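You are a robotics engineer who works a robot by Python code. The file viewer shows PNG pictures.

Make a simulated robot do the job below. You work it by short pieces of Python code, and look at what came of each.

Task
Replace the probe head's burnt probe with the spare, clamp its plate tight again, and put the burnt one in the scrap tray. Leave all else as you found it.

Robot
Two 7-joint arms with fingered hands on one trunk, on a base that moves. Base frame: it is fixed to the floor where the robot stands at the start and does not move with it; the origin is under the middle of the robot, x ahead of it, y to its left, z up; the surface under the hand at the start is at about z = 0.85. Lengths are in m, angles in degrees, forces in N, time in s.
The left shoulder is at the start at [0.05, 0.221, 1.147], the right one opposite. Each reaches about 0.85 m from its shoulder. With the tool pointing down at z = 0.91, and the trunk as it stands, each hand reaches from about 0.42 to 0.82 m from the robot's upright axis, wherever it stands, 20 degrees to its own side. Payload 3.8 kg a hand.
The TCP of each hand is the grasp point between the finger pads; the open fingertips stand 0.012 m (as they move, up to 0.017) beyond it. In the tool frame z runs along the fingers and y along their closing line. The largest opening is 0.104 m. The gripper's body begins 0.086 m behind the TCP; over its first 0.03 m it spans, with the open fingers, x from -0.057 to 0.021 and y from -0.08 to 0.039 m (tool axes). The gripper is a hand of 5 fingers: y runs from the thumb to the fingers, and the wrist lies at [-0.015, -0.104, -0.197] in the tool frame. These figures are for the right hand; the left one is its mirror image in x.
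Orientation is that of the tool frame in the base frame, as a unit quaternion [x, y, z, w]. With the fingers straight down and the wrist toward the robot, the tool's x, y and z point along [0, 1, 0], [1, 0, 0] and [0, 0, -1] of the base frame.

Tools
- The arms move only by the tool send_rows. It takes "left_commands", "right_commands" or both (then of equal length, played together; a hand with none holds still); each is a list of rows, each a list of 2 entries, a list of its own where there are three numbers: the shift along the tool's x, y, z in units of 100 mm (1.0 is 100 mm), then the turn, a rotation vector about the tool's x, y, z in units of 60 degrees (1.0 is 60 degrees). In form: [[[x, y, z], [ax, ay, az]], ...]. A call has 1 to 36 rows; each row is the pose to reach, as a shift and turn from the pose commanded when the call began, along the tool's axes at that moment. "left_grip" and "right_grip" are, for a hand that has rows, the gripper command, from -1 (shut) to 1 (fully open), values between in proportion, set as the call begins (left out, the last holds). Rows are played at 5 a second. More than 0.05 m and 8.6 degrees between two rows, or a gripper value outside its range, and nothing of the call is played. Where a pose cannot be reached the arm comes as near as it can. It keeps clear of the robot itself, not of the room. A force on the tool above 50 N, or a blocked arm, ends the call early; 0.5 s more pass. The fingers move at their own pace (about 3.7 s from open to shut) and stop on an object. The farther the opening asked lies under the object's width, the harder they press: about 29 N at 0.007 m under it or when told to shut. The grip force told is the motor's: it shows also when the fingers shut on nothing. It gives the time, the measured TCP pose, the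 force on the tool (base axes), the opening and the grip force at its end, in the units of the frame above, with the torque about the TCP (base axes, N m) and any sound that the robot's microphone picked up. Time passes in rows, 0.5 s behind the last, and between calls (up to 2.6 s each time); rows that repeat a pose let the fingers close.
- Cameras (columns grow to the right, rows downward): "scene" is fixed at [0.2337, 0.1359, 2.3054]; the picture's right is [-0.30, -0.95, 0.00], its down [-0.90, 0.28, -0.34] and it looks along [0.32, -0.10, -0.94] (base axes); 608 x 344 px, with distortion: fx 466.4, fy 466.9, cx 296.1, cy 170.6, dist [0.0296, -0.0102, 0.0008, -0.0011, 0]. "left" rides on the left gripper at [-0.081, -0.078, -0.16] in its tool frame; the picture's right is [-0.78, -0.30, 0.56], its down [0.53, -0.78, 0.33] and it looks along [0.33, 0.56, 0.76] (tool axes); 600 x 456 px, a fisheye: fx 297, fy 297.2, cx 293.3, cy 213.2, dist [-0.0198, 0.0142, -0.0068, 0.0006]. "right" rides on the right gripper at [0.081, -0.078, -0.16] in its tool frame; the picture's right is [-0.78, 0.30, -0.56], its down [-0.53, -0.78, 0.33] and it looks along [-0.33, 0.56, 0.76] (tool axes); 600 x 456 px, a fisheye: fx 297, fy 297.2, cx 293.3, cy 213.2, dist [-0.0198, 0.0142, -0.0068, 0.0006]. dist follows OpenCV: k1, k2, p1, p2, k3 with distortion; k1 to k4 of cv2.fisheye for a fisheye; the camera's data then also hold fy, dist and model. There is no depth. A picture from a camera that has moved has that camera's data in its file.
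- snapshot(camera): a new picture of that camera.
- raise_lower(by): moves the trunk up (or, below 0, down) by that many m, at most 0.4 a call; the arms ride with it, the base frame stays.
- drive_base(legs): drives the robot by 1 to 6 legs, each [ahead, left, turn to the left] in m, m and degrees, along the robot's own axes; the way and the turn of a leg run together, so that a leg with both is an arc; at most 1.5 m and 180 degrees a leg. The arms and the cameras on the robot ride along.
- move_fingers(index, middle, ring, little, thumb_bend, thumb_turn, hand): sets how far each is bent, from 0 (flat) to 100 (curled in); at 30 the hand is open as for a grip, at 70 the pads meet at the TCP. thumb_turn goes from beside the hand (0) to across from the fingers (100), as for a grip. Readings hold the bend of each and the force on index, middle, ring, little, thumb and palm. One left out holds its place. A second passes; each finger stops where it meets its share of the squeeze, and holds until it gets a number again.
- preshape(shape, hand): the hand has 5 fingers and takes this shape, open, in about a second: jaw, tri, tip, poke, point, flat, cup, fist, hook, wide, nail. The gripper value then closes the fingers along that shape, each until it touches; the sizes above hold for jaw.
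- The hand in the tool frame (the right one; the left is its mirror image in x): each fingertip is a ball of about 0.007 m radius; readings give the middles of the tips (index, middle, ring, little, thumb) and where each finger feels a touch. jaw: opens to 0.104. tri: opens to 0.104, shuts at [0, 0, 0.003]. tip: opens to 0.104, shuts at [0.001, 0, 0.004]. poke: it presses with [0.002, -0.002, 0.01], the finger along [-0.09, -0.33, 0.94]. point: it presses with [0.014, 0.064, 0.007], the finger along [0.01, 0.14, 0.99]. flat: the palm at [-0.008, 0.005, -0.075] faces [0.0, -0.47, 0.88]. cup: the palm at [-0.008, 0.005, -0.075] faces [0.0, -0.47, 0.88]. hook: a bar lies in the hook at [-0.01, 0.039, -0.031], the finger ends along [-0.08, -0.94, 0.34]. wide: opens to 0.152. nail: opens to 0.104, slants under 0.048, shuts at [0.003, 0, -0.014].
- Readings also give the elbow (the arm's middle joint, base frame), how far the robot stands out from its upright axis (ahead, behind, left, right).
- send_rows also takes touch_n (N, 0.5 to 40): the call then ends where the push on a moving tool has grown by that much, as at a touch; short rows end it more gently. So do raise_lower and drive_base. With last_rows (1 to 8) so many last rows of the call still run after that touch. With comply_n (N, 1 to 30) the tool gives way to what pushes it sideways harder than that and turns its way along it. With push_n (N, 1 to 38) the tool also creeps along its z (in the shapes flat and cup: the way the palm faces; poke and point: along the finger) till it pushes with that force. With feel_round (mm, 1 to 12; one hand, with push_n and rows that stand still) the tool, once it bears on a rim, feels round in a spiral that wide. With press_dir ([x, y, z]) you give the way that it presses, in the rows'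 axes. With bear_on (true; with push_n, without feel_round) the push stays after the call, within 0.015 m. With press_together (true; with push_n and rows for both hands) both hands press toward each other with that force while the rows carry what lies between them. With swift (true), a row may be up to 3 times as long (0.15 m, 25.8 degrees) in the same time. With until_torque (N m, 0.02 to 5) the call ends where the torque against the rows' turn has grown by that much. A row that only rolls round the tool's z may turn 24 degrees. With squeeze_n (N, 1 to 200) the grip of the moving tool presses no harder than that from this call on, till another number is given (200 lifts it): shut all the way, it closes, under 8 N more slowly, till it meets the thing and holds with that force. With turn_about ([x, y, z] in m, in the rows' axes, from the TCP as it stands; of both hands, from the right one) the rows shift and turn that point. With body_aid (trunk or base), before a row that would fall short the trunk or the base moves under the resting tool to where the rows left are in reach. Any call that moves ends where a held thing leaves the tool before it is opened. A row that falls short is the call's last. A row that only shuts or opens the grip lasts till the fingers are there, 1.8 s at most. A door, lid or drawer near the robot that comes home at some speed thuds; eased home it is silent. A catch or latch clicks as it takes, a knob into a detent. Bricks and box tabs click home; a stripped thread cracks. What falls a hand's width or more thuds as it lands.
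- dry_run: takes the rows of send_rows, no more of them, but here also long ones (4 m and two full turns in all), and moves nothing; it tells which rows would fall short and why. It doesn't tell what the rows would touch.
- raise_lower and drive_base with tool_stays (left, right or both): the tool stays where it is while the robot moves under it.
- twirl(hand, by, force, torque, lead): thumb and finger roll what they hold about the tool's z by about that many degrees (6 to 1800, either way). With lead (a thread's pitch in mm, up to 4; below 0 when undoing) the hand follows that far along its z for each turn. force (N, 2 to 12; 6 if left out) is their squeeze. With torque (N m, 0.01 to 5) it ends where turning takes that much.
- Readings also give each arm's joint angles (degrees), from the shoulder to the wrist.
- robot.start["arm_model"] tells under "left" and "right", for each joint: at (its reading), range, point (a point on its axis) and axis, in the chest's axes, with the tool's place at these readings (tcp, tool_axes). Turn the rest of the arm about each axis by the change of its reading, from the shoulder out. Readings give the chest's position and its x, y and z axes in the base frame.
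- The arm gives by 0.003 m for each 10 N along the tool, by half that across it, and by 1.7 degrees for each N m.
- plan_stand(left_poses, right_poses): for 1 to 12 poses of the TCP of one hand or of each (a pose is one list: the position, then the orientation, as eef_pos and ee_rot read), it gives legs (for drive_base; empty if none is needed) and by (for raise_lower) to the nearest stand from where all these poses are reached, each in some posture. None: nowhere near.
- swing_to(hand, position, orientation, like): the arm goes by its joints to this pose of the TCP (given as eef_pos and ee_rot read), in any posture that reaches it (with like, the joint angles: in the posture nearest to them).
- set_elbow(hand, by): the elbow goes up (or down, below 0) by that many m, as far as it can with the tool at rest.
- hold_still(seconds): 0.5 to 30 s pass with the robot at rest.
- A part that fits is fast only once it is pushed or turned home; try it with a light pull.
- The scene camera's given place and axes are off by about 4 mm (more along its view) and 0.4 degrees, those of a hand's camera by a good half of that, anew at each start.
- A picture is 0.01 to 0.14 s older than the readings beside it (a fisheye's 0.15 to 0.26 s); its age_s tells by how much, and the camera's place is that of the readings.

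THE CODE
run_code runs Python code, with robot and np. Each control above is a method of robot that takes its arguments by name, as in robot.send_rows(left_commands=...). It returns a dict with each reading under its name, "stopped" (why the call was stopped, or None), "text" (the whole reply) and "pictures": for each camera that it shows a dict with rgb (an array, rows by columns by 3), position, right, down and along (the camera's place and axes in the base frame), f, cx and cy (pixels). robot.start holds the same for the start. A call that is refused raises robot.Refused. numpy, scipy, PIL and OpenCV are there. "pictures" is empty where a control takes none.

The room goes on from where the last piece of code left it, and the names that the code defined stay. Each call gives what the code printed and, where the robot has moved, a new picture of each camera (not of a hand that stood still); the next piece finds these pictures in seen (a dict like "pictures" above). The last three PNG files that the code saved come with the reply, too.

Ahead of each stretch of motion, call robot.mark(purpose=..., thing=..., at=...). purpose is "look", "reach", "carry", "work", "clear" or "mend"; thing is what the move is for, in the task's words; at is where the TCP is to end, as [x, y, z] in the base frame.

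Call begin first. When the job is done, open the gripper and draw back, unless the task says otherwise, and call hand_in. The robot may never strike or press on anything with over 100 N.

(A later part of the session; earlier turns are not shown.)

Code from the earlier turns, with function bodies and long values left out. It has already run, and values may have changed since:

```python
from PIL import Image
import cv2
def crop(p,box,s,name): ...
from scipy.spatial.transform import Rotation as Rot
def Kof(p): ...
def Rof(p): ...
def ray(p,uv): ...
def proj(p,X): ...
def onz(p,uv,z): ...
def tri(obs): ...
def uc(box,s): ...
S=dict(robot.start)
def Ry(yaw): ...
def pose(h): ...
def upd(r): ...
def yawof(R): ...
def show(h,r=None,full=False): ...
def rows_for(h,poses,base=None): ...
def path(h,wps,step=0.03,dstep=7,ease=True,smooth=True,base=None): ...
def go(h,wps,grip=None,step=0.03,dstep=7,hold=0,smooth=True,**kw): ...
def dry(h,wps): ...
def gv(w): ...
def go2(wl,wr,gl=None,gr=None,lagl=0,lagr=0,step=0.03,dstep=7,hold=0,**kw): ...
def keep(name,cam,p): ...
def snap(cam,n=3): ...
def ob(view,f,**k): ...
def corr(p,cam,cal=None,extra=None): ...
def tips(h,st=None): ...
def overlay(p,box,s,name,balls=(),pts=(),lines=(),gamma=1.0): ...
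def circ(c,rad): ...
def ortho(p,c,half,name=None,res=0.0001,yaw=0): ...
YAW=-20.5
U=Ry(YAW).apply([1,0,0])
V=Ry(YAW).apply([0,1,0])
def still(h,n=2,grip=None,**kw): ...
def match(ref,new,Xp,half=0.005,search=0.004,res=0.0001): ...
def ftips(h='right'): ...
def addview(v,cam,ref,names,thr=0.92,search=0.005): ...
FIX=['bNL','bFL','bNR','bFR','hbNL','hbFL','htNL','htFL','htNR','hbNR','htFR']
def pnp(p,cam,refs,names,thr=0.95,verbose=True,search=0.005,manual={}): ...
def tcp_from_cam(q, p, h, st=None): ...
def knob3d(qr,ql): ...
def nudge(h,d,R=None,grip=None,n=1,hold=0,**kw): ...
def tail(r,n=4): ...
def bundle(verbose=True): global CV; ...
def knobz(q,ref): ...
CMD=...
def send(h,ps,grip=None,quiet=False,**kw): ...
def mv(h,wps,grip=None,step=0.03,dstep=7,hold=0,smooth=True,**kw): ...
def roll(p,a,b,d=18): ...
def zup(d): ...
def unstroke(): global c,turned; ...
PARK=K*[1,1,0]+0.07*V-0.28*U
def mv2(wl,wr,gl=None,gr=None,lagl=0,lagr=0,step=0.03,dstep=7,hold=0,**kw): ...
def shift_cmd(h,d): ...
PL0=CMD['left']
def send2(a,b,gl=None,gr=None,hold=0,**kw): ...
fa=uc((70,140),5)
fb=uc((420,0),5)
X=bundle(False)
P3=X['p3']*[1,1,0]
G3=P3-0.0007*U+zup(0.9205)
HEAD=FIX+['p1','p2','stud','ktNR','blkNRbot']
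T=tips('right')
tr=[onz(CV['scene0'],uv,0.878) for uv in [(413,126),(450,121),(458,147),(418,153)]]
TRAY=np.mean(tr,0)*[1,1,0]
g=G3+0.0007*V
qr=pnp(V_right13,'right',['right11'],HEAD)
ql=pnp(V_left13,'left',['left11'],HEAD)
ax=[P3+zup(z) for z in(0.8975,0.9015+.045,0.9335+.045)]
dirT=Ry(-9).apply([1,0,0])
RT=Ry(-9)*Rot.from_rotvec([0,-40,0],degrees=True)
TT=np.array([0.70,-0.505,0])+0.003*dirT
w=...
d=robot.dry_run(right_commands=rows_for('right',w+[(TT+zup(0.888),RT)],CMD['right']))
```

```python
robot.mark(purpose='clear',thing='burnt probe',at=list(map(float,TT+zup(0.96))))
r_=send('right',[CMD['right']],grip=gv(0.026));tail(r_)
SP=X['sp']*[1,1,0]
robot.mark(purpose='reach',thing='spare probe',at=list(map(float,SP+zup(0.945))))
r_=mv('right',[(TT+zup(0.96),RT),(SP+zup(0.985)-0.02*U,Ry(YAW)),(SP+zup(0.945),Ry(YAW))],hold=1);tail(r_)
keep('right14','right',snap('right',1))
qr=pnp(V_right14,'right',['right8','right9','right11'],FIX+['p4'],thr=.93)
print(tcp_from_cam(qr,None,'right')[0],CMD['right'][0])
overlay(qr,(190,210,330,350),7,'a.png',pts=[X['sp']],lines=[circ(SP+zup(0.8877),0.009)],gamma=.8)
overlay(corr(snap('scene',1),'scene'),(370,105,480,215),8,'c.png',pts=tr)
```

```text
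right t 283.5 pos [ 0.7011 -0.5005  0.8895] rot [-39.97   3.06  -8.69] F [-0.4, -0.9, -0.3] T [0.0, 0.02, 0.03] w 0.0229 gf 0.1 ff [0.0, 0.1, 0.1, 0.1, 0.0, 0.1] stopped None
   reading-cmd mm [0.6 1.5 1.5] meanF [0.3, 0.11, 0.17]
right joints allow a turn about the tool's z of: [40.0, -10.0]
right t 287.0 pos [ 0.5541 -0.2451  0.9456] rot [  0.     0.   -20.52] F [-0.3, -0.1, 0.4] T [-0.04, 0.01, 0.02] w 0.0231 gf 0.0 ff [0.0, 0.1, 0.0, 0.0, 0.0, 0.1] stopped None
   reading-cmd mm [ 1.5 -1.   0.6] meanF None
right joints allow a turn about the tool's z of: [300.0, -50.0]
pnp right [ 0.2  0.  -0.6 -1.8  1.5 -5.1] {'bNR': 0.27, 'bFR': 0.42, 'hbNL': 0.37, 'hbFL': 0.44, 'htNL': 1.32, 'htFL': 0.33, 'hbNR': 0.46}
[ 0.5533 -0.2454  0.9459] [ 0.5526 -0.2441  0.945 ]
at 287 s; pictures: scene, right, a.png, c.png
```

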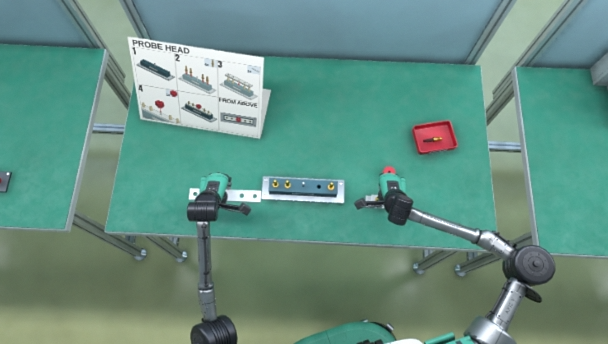

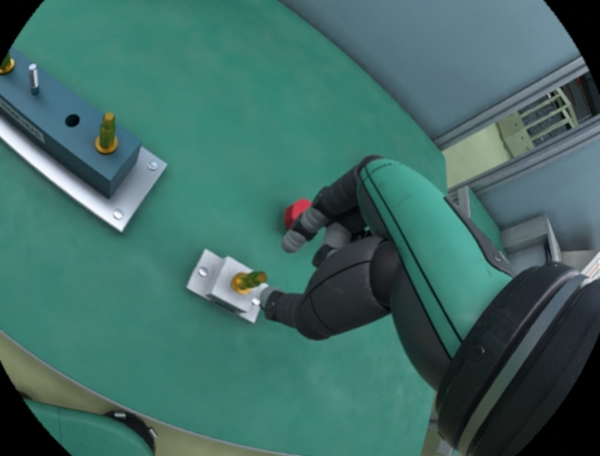

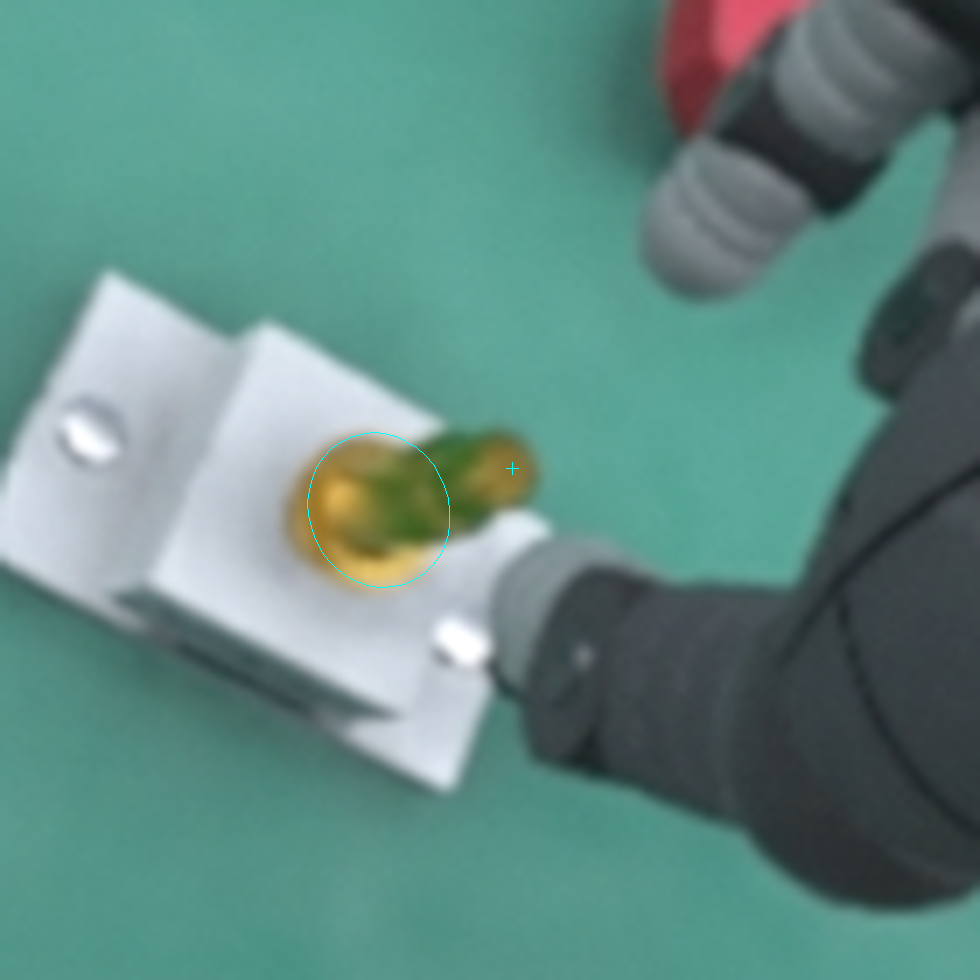

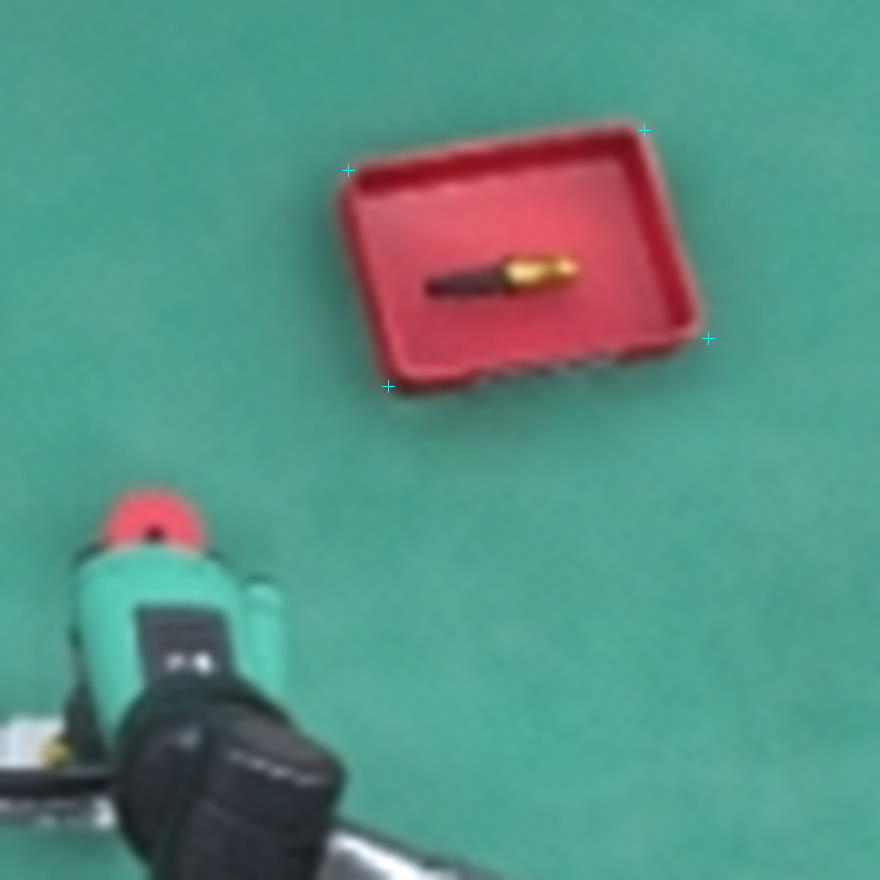

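```python
fa=uc((190,210),7)
addview('right14','right','right9',['bNR','bFR','hbNL','hbFL','hbNR'])
ob('right14',fa,sp=(503,470),htFL=(267,319),htNL=(146,584),htNR=(405,715))
X=bundle(False);print({k:X[k] for k in('p3','stud','sp','knob')})
t,R=tcp_from_cam(CV['right14'],None,'right');print(t,yawof(R))
SP=X['sp']*[1,1,0];P3=X['p3']*[1,1,0]
off=0.75*t+0.25*pose('right')[0]-CMD['right'][0];print(off)
assert np.abs(off).max()<0.003
shift_cmd('right',off)
GS=SP+0.001*V-0.0002*U+zup(0.9068)
robot.mark(purpose='reach',thing='spare probe',at=list(map(float,GS)))
mv('right',[(GS,Ry(YAW))],step=0.012)
r_=send('right',[CMD['right']],grip=-1,squeeze_n=9);ftips()
keep('right15','right',snap('right',1))
qr=pnp(V_right15,'right',['right14'],FIX);print(tcp_from_cam(qr,None,'right')[0],GS)
overlay(qr,(200,200,340,340),7,'a.png',pts=[X['sp']],gamma=.7)
```

```text
right14 bNR [0.9 0.7] 0.995
right14 bFR [ 1.3 -0.1] 0.988
right14 hbNL [1.2 0.8] 0.997
right14 hbFL [0.8 1.1] 0.995
right14 hbNR [1.2 1.4] 0.997
{'p3': array([ 0.6475, -0.077 ,  0.9332]), 'stud': array([ 0.6649, -0.0303,  0.9268]), 'sp': array([ 0.5532, -0.2444,  0.9195]), 'knob': array([ 0.665 , -0.0302,  0.9392])}
[ 0.5532 -0.2457  0.9463] [ -0.0908   0.0866 -20.4452]
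[ 0.0008 -0.0014  0.0011]
right t 288.4 pos [ 0.5548 -0.2443  0.9058] rot [  0.08   0.08 -20.52] F [-0.1, -0.3, -0.4] T [-0.01, -0.03, 0.01] w 0.0231 gf 0.1 ff [0.0, 0.0, 0.0, 0.0, 0.0, 0.0] stopped None
   reading-cmd mm [ 0.8  0.6 -1. ] meanF None
right t 289.9 pos [ 0.5547 -0.2442  0.9059] rot [  0.     0.   -20.52] F [0.3, -0.1, -1.2] T [-0.01, -0.02, 0.01] w 0.0039 gf 4.4 ff [5.4, 0.0, 0.1, 0.0, 5.5, 0.0] stopped None
   reading-cmd mm [ 0.7  0.7 -0.9] meanF [0.01, -0.17, 0.1]
   tips [ 1.3 10.3  5.3] [ -0.3 -12.1   2.4] touch [[-0.0008, 0.0051, 0.0059], None, None, None, [-0.0005, -0.0062, 0.0023]]
pnp right [-0.8 -0.   0.5  0.2 -1.9  3.1] {'bNR': 0.14, 'bFR': 0.15, 'hbNL': 0.13, 'hbFL': 0.14, 'htNL': 0.26, 'htFL': 0.13, 'hbNR': 0.24}
[ 0.5536 -0.2437  0.9061] [ 0.554  -0.2449  0.9068]
at 290 s; pictures: scene, right, a.png
```

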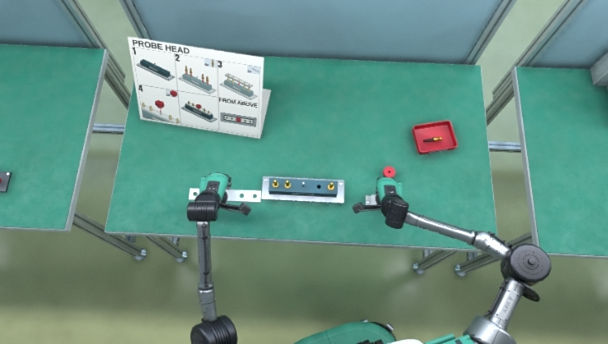

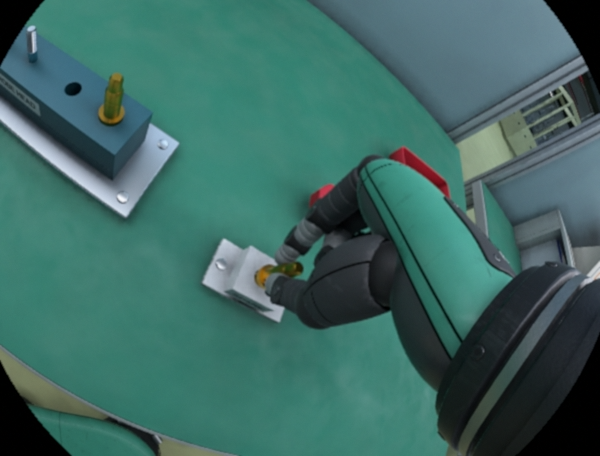

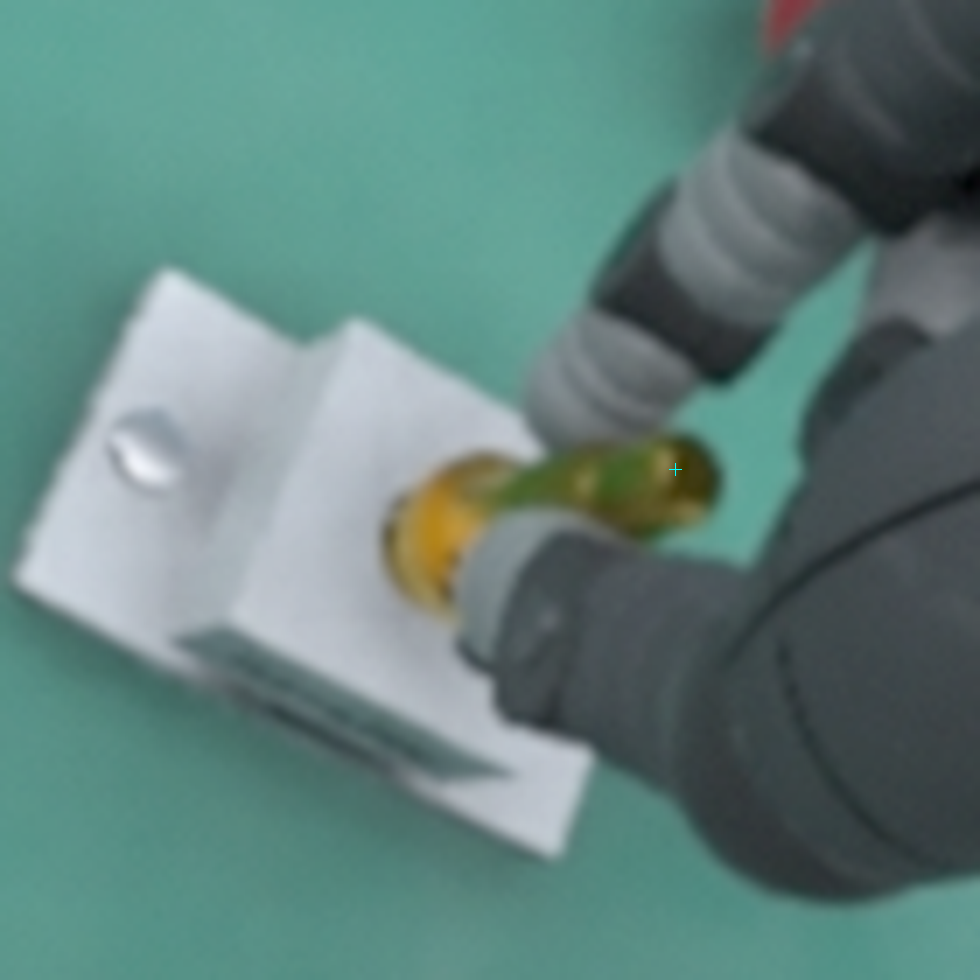

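```python
H3=P3+0.001*V+0.0005*U
robot.mark(purpose='carry',thing='spare probe',at=list(map(float,H3+zup(0.953))))
r_=send('right',[(GS+zup(d),Ry(YAW)) for d in (0.002,0.005,0.010,0.016,0.023,0.032)]);ftips()
if S['right_finger forces'][0]>3:
    r_=mv('right',[(GS*[1,1,0]+zup(1.0),Ry(YAW)),(H3+zup(1.005),Ry(YAW)),(H3+zup(0.953),Ry(YAW))],step=0.024,hold=2);ftips()
keep('right16','right',snap('right',1));keep('left16','left',snap('left',1))
qr=pnp(V_right16,'right',['right11'],HEAD);ql=pnp(V_left16,'left',['left11'],HEAD)
print(tcp_from_cam(qr,None,'right')[0],CMD['right'][0])
ax=[P3+zup(z) for z in(0.8972,0.906,0.966)]
overlay(qr,(220,225,320,325),10,'a.png',pts=ax,gamma=.7)
overlay(ql,(500,10,590,100),11,'b.png',pts=ax,gamma=.7)
```

```text
right t 291.6 pos [ 0.5525 -0.2423  0.9384] rot [  0.     0.   -20.52] F [0.5, -0.5, -0.7] T [0.01, -0.02, 0.02] w 0.0041 gf 3.6 ff [4.4, 0.1, 0.0, 0.1, 4.6, 0.0] stopped None
   reading-cmd mm [-1.5  2.6 -0.4] meanF None
   tips [ 1.3 10.3  5.3] [ -0.3 -12.1   2.4] touch [[-0.0014, 0.0054, 0.005], None, None, None, [-0.001, -0.0061, 0.0028]]
right t 295.2 pos [ 0.648  -0.0732  0.9525] rot [  0.     0.   -20.52] F [-0.4, -0.2, -1.1] T [-0.02, -0.03, 0.03] w 0.0049 gf 3.9 ff [4.0, 0.0, 0.0, 0.0, 4.2, 0.1] stopped None
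   reading-cmd mm [-0.6  3.7 -0.5] meanF [-0.35, -0.17, -0.42]
   tips [ 1.3 10.3  5.3] [ -0.3 -12.1   2.4] touch [[-0.0012, 0.0051, 0.0035], None, None, None, [-0.0016, -0.0058, 0.0038]]
pnp right [ 0.1  0.2 -0.   2.8 -1.1  0.4] {'bNL': 0.05, 'bFL': 0.03, 'bNR': 0.08, 'hbNL': 0.35, 'hbFL': 0.31, 'htNL': 0.13, 'htFL': 0.1, 'htNR': 0.05, 'htFR': 0.17, 'p1': 0.03, 'p2': 0.03, 'stud': 0.14}
pnp left [ 0.3  0.5 -0.3 -0.5  1.6  0.9] {'p1': 0.03, 'p2': 0.03, 'stud': 0.08, 'ktNR': 0.1, 'blkNRbot': 0.03}
[ 0.6482 -0.0748  0.9515] [ 0.6486 -0.0769  0.953 ]
at 295 s; pictures: scene, right, a.png, b.png
```

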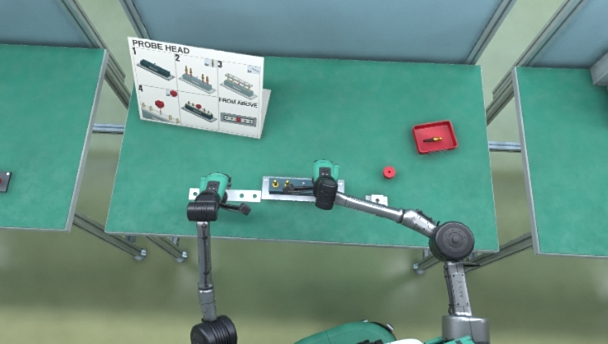

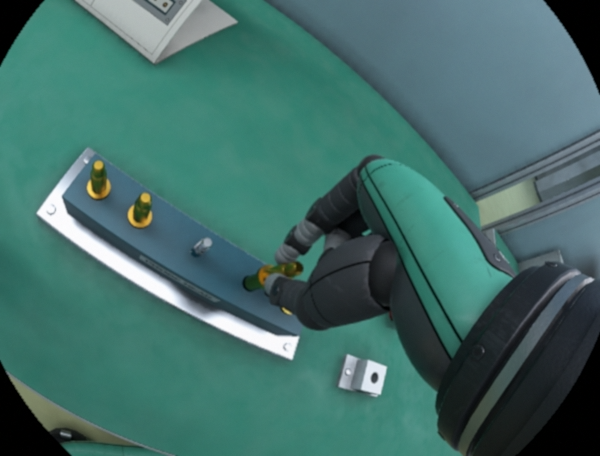

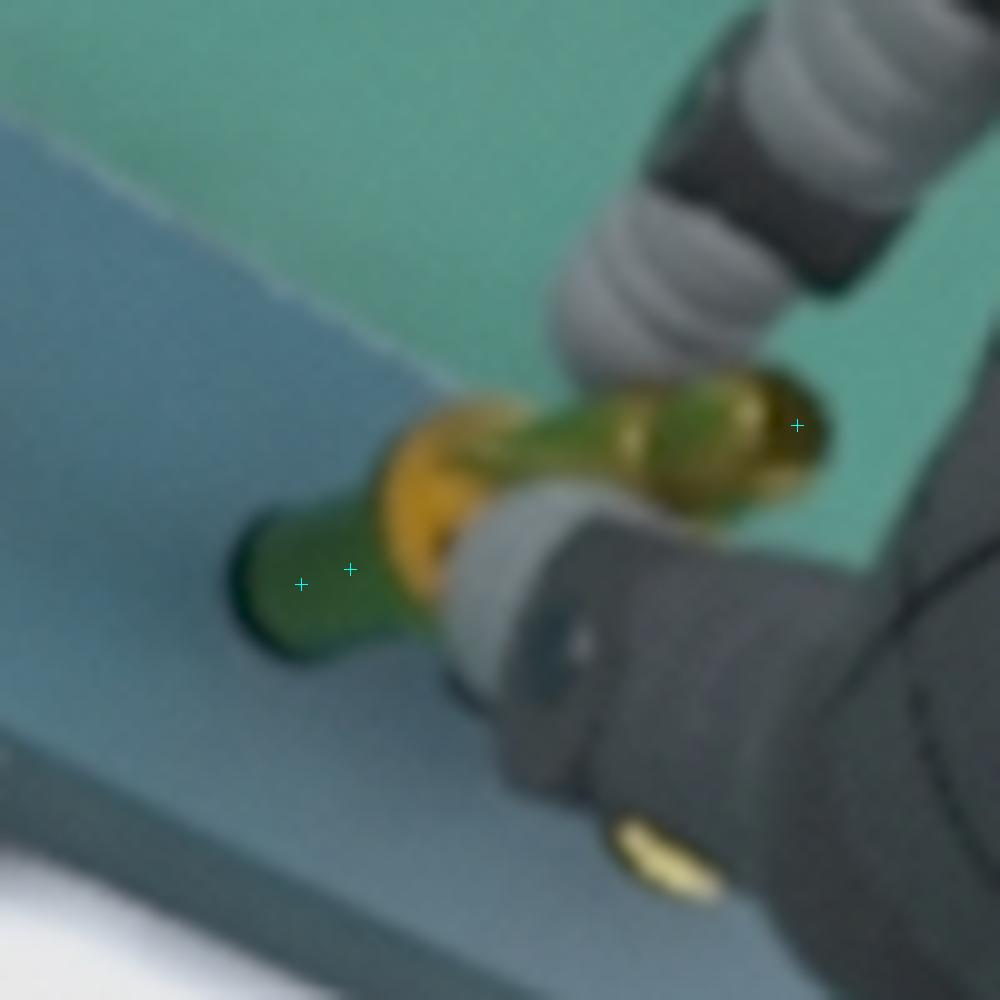

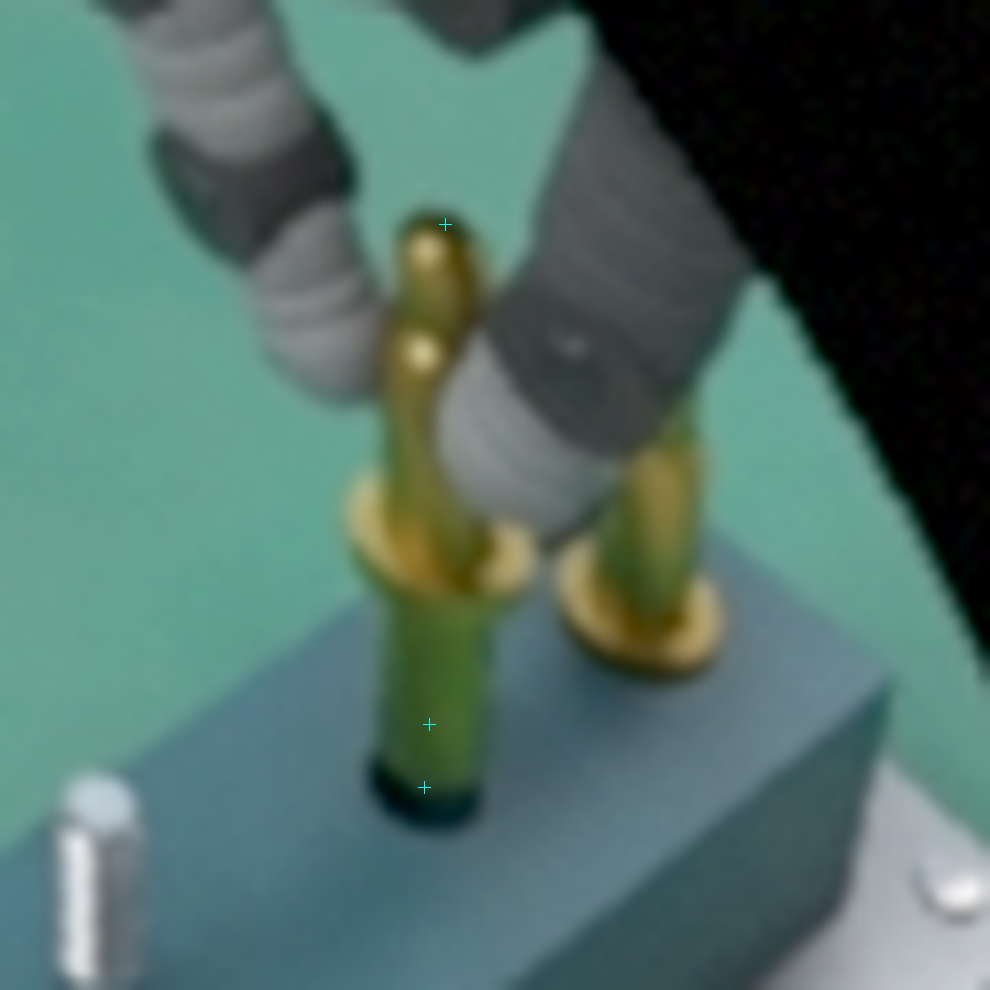

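```python
fa=uc((220,225),10);fb=uc((500,10),11)
top=tri([(qr,fa(778,430)),(ql,fb(438,240))]);bot=tri([(qr,fa(318,579)),(ql,fb(432,757))]);print(top,bot,np.linalg.norm(top[0]-bot[0]))
hole=tri([(pnp(V_right13,'right',['right11'],HEAD,verbose=False),uc((200,200),7)(293,588)),(pnp(V_left13,'left',['left11'],HEAD,verbose=False),uc((490,0),9)(437,733))]);print(hole,P3)
axd=(top[0]-bot[0]);axd/=np.linalg.norm(axd)
L=[circ(bot[0],0.0056),circ(top[0],0.0035),circ(top[0]-axd*0.032,0.009),circ(P3+zup(0.8972),0.0062)]
overlay(qr,(230,250,310,305),14,'a.png',lines=L,gamma=.55)
overlay(ql,(515,20,565,95),14,'b.png',lines=L,gamma=.6)
```

```text
(array([ 0.6479, -0.0769,  0.9641]), array([0.2791, 0.2791])) (array([ 0.6467, -0.0756,  0.9032]), array([0.2011, 0.2011])) 0.060909689247579814
(array([ 0.6476, -0.0772,  0.8969]), array([0.0313, 0.0313])) [ 0.6475 -0.077   0.    ]
at 295 s; pictures: a.png, b.png
```

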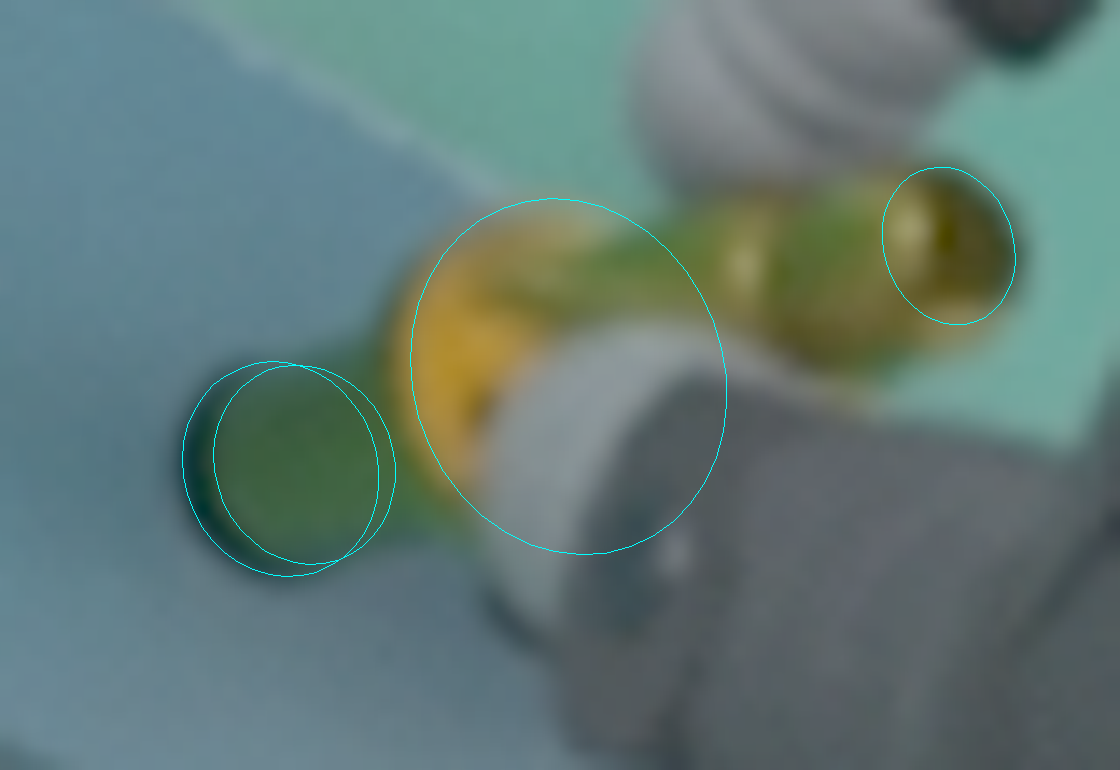

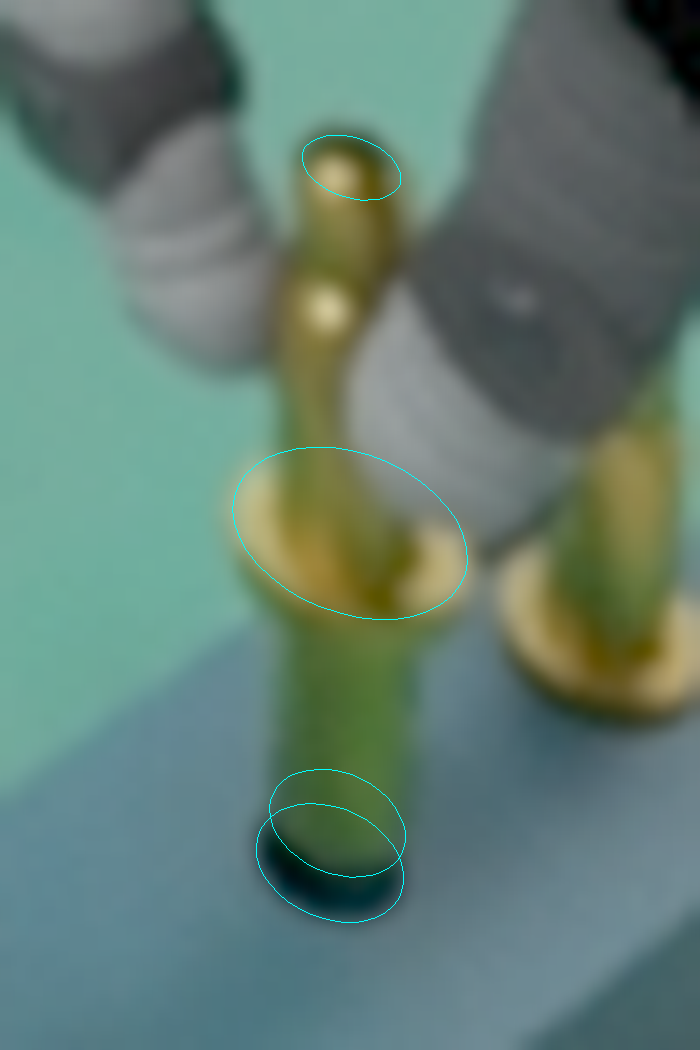

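```python
b0=CMD['right'][0]+[0.0008,-0.0013,0]
robot.mark(purpose='carry',thing='spare probe',at=list(map(float,b0-zup(0.031))))
ds=[0.001,0.003,0.0045,0.006,0.0075,0.009,0.011,0.014,0.017,0.020,0.023,0.026,0.028,0.0295,0.031,0.032,0.033,0.034]
r_=send('right',[(b0-zup(d)+np.array([-0.0005,0.0005,0])*max(0,d-0.009)/0.022,Ry(YAW)) for d in ds],touch_n=2);ftips();tail(r_)
keep('right17','right',snap('right',1));keep('left17','left',snap('left',1))
qr=pnp(V_right17,'right',['right11'],HEAD);ql=pnp(V_left17,'left',['left11'],HEAD)
print(tcp_from_cam(qr,None,'right')[0],CMD['right'][0])
L=[circ(X['p3'],0.0035),circ(X['p3']-zup(0.032),0.009),circ(X['p4']-zup(0.032),0.009),circ(X['p2']-zup(0.032),0.009)]
overlay(qr,(220,225,320,325),10,'a.png',lines=L,gamma=.7)
overlay(ql,(500,10,590,100),11,'b.png',lines=L,gamma=.7)
```

```text
CMD reset to reading
right t 299.3 pos [ 0.6495 -0.0768  0.9206] rot [  0.     0.   -20.52] F [-0.2, -0.1, -1.0] T [0.0, 0.01, -0.03] w 0.0053 gf 4.8 ff [5.2, 0.0, 0.1, 0.0, 5.1, 0.0] stopped stopped in row 18 (right hand): the force on the tool changed by as much as was asked; the commanded pose now lies on the row's line, as far along as the tool got
   reading-cmd mm [0. 0. 0.] meanF None
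   tips [0.9 9.3 3.5] [  0.6 -11.7   3.9] touch [[-0.0012, 0.0052, 0.0044], None, None, None, [-0.0004, -0.0071, 0.0025]]
right joints allow a turn about the tool's z of: [60.0, -50.0]
stopped in row 18 (right hand): the force on the tool changed by as much as was asked; the commanded pose now lies on the row's line, as far along as the tool got
pnp right [-0.7  0.7  0.2  1.  -0.1  1.7] {'bNL': 0.09, 'bFL': 0.03, 'bNR': 0.09, 'hbNL': 0.32, 'hbFL': 0.22, 'htNL': 0.12, 'htFL': 0.14, 'htNR': 0.24, 'htFR': 0.14, 'p1': 0.13, 'p2': 0.14}
pnp left [ 0.3  0.5 -0.4 -0.3  1.   1.1] {'p1': 0.03, 'p2': 0.03, 'stud': 0.1, 'ktNR': 0.14, 'blkNRbot': 0.15}
[ 0.6487 -0.076   0.9199] [ 0.6495 -0.0768  0.9206]
at 299 s; pictures: scene, right, a.png, b.png
```

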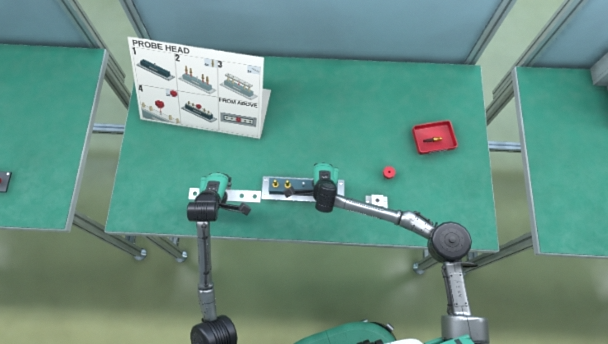

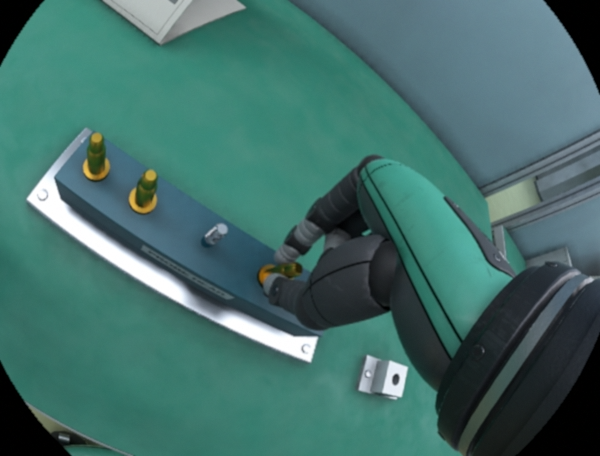

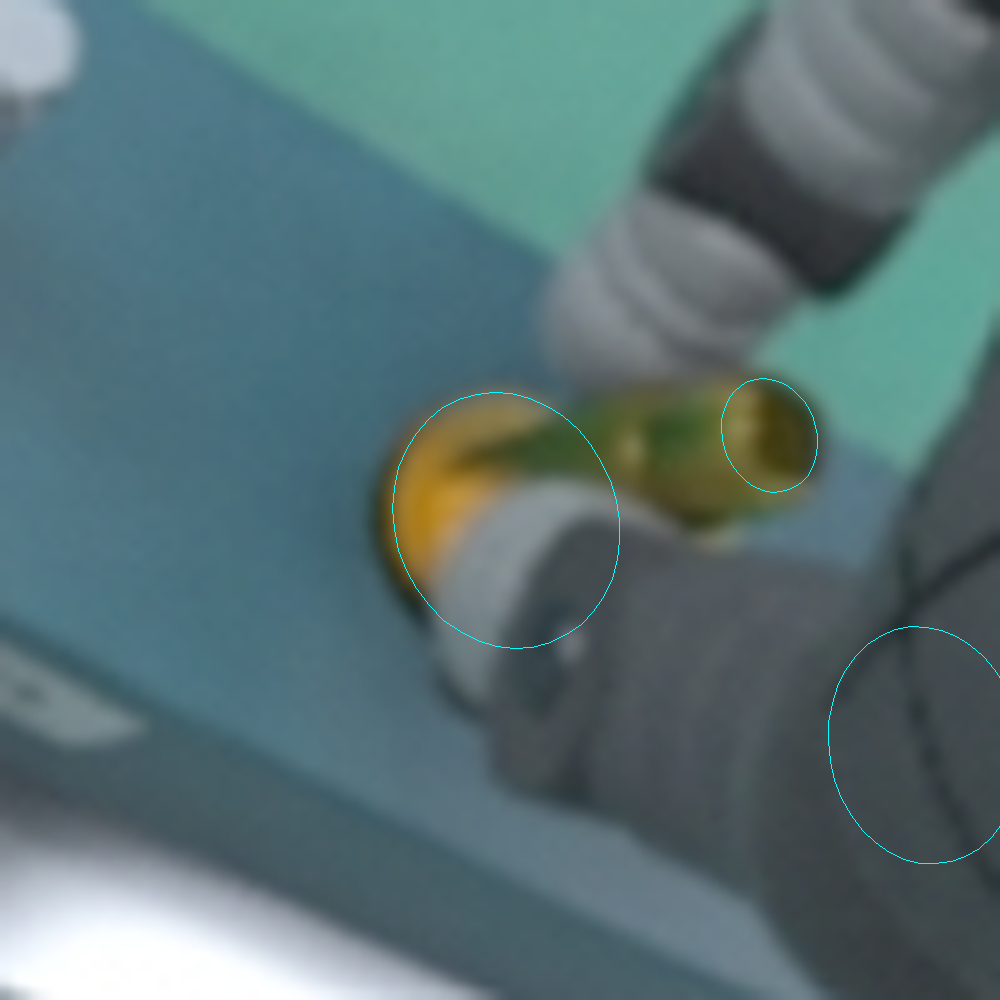

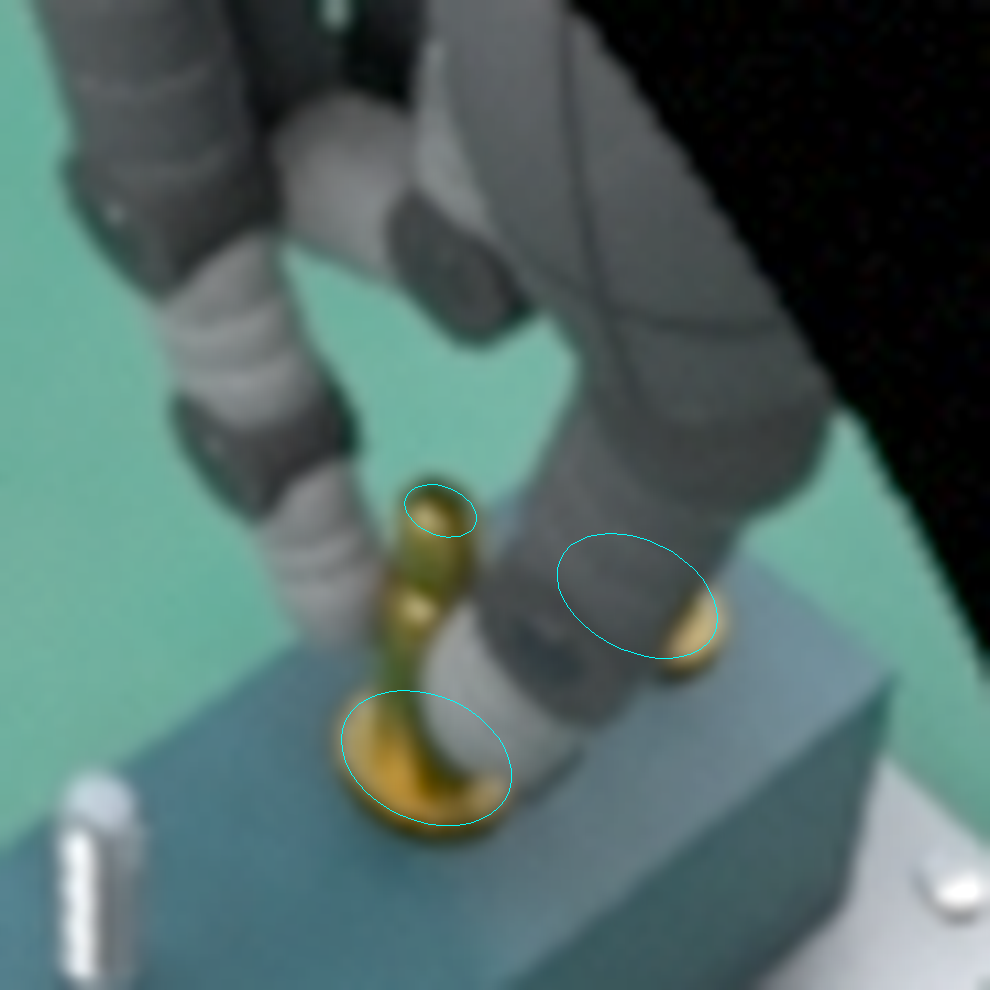

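```python
CMD['right']=(np.array([0.6489,-0.0762,0.9201]),Ry(YAW))
RW=PARK+zup(1.0)+[-0.025,0.02,0]
robot.mark(purpose='clear',thing='spare probe',at=list(map(float,RW)))
send('right',[CMD['right']],grip=gv(0.032))
p0=CMD['right'][0]
b=path('right',[(p0+zup(0.07),Ry(YAW)),(RW,Ry(0))],step=0.028,base=CMD['right'])
send('right',b,grip=gv(0.054))
pl=snap('left',1);ql=pnp(pl,'left',['left11'],HEAD)
PT=[X[n] for n in('p1','p2','p3','p4')]
overlay(ql,(420,20,600,170),6,'b.png',pts=PT,gamma=.8)
# plate in the hand: now against at the grasp
A=V_left10['rgb'][140:360,185:475];B=pl['rgb'][140:360,185:475]
e=cv2.Canny(cv2.resize(cv2.cvtColor(A,cv2.COLOR_RGB2GRAY),None,fx=4,fy=4,interpolation=cv2.INTER_CUBIC),20,50)
B=cv2.resize(B,None,fx=4,fy=4,interpolation=cv2.INTER_CUBIC);B[e>0]=(255,0,0);Image.fromarray(B).save('a.png')
show('left')
```

```text
right t 301.2 pos [ 0.6487 -0.0754  0.9195] rot [  0.     0.   -20.52] F [0.2, 0.1, 1.1] T [0.01, -0.03, 0.01] w 0.0298 gf 0.0 ff [0.0, 0.0, 0.0, 0.1, 0.0, 0.0] stopped None
   reading-cmd mm [-0.2  0.8 -0.6] meanF [0.09, 0.15, 0.09]
right t 304.1 pos [ 0.6069 -0.2986  1.0015] rot [-0.08 -0.08  0.  ] F [0.3, -0.9, -0.5] T [-0.03, -0.01, 0.01] w 0.0529 gf 0.0 ff [0.0, 0.0, 0.0, 0.0, 0.1, 0.0] stopped None
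   reading-cmd mm [ 0.6 -2.1  1.5] meanF None
pnp left [ 0.4  0.6 -0.3  0.1  2.  -0.5] {'p1': 0.03, 'p2': 0.09, 'stud': 0.04, 'ktNR': 0.22, 'blkNRbot': 0.29}
left t 304.1 pos [0.6787 0.2101 0.9915] rot [  0.     0.   -20.62] F [0.4, 0.2, -1.0] T [-0.01, 0.03, 0.01] w 0.0279 gf 13.8 ff [6.7, 7.7, 0.0, 0.1, 14.4, 0.0] stopped None
at 304 s; pictures: scene, right, b.png, a.png
```

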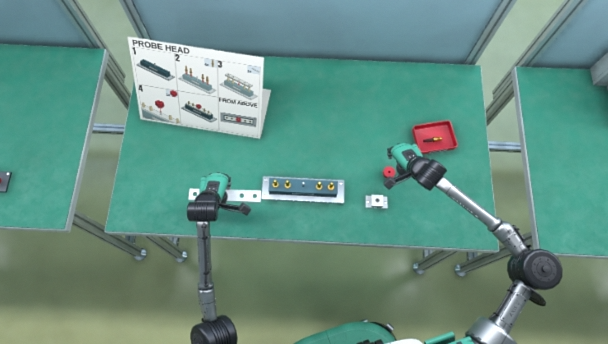

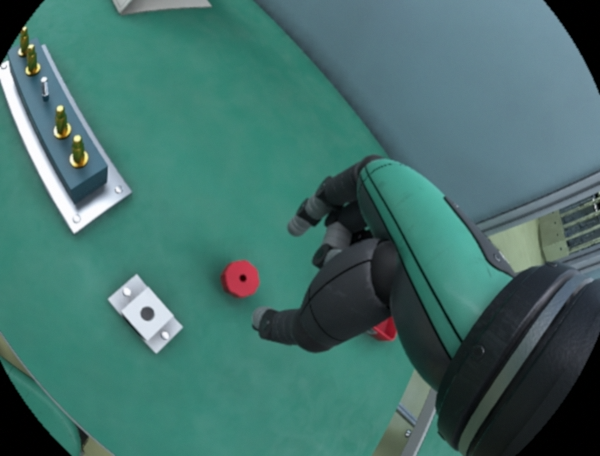

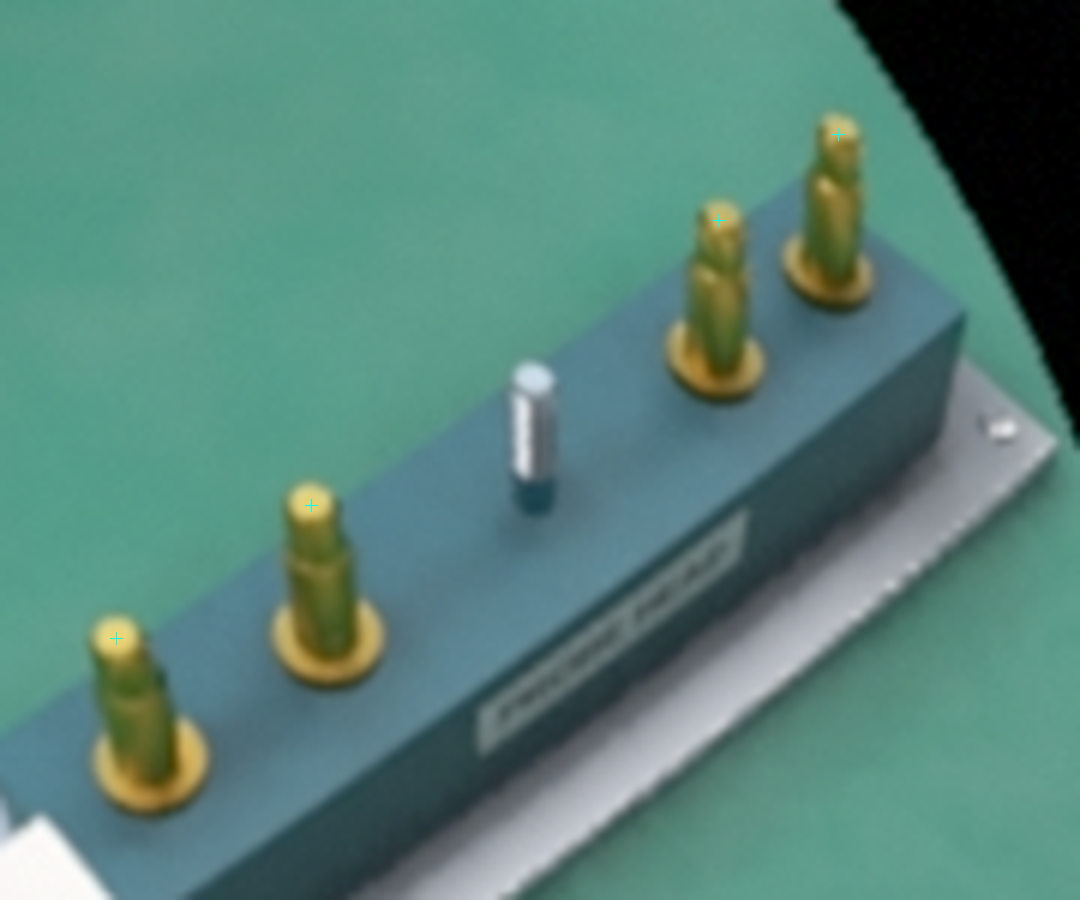

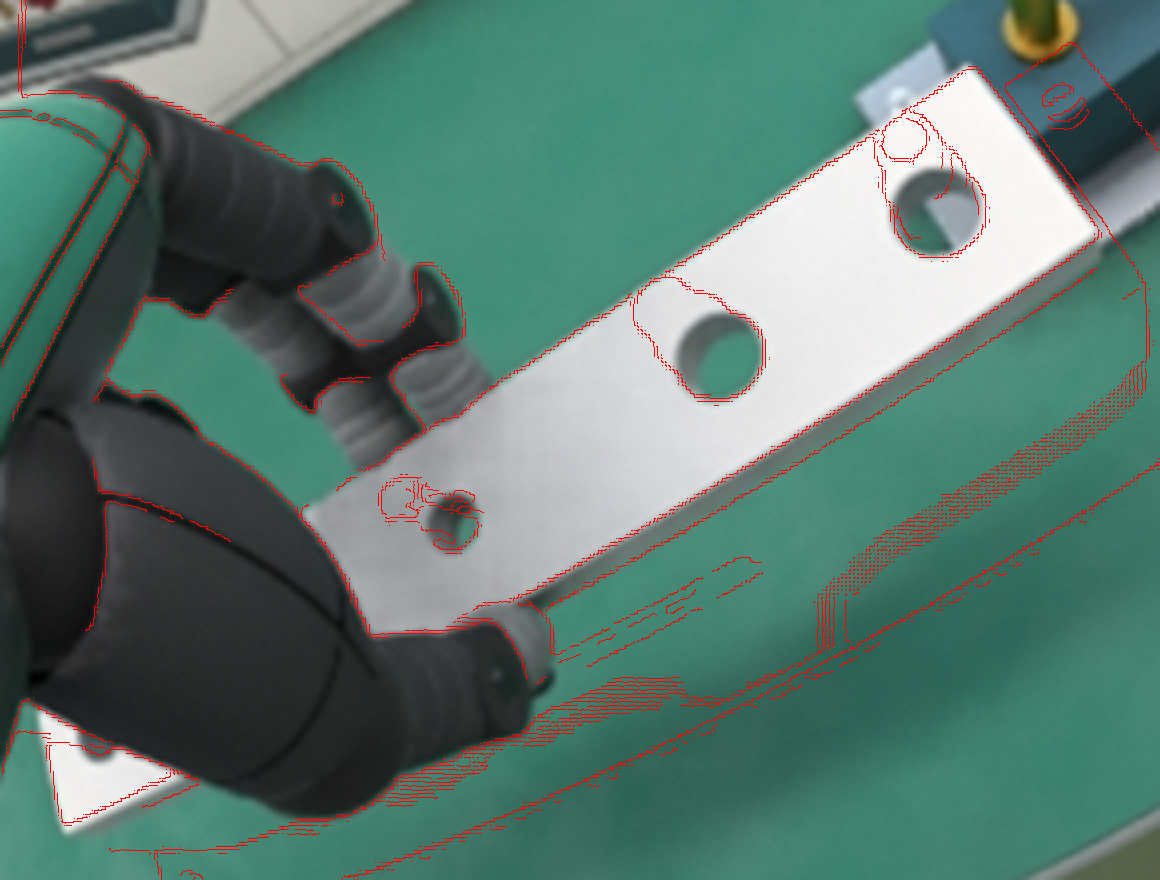

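```python
robot.mark(purpose='carry',thing='plate',at=list(map(float,PL0[0]+zup(0.038))))
r_=mv('left',[(PL0[0]+zup(0.075),PL0[1]),(PL0[0]+zup(0.038),PL0[1])],step=0.022,hold=2)
keep('right18','right',snap('right',1));keep('left18','left',snap('left',1))
ql=pnp(V_left18,'left',['left9'],FIX,thr=.93);qr=pnp(V_right18,'right',['right9'],FIX)
QL10=pnp(V_left10,'left',['left9'],FIX,thr=.93)
for q in(QL10,ql):
    t,R=tcp_from_cam(q,None,'left');print(t,yawof(R))
dz=0.038
cs=[X[n]+zup(dz) for n in('plNL','plFL','qFR','qNR')]
def seg(a,b): return [a+(b-a)*t for t in np.linspace(0,1,20)]
def plate_lines(dz):
    cs=[X[n]+zup(dz) for n in('plNL','plFL','plFR','plNR')];zt=cs[0][2]
    return [seg(cs[i],cs[(i+1)%4]) for i in range(4)]+[circ(X[n]*[1,1,0]+zup(zt),0.0062 if n!='knob' else 0.0045) for n in('p1','p2','p3','p4','knob')]
overlay(ql,(180,130,520,380),4,'a.png',lines=plate_lines(dz),gamma=1.2)
overlay(qr,(0,0,135,190),6,'b.png',lines=plate_lines(dz),gamma=1.0)
```

```text
left t 307.6 pos [ 0.6654 -0.0301  0.9487] rot [  0.    -0.16 -20.62] F [0.1, -0.3, -1.0] T [-0.02, 0.0, 0.04] w 0.0276 gf 13.8 ff [6.2, 7.5, 0.0, 0.0, 13.8, 0.0] stopped None
   reading-cmd mm [ 1.3 -0.3  1. ] meanF [-0.1, 0.0, -1.0]
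pnp left [-0.6 -0.8  0.2  0.8 -1.5 -0.6] {'bNL': 0.05, 'bNR': 0.08, 'bFR': 0.04, 'hbNL': 0.02, 'hbFL': 0.16, 'htNL': 0.11, 'htFL': 0.12}
pnp right [ 0.4 -0.5 -0.2  1.8  0.2  0.5] {'bNR': 0.12, 'bFR': 0.2, 'hbNL': 0.1, 'hbFL': 0.11, 'hbNR': 0.05}
pnp left [ 1.  -0.7 -0.2  0.  -0.3 -0.4] {'bNL': 0.07, 'bNR': 0.04, 'bFR': 0.19, 'hbNL': 0.15, 'hbFL': 0.01, 'htFL': 0.01}
[ 0.6646 -0.0293  0.9092] [ -0.0509  -0.21   -20.5976]
[ 0.6645 -0.0292  0.9492] [  0.0119  -0.3434 -20.5976]
at 308 s; pictures: scene, left, a.png, b.png
```

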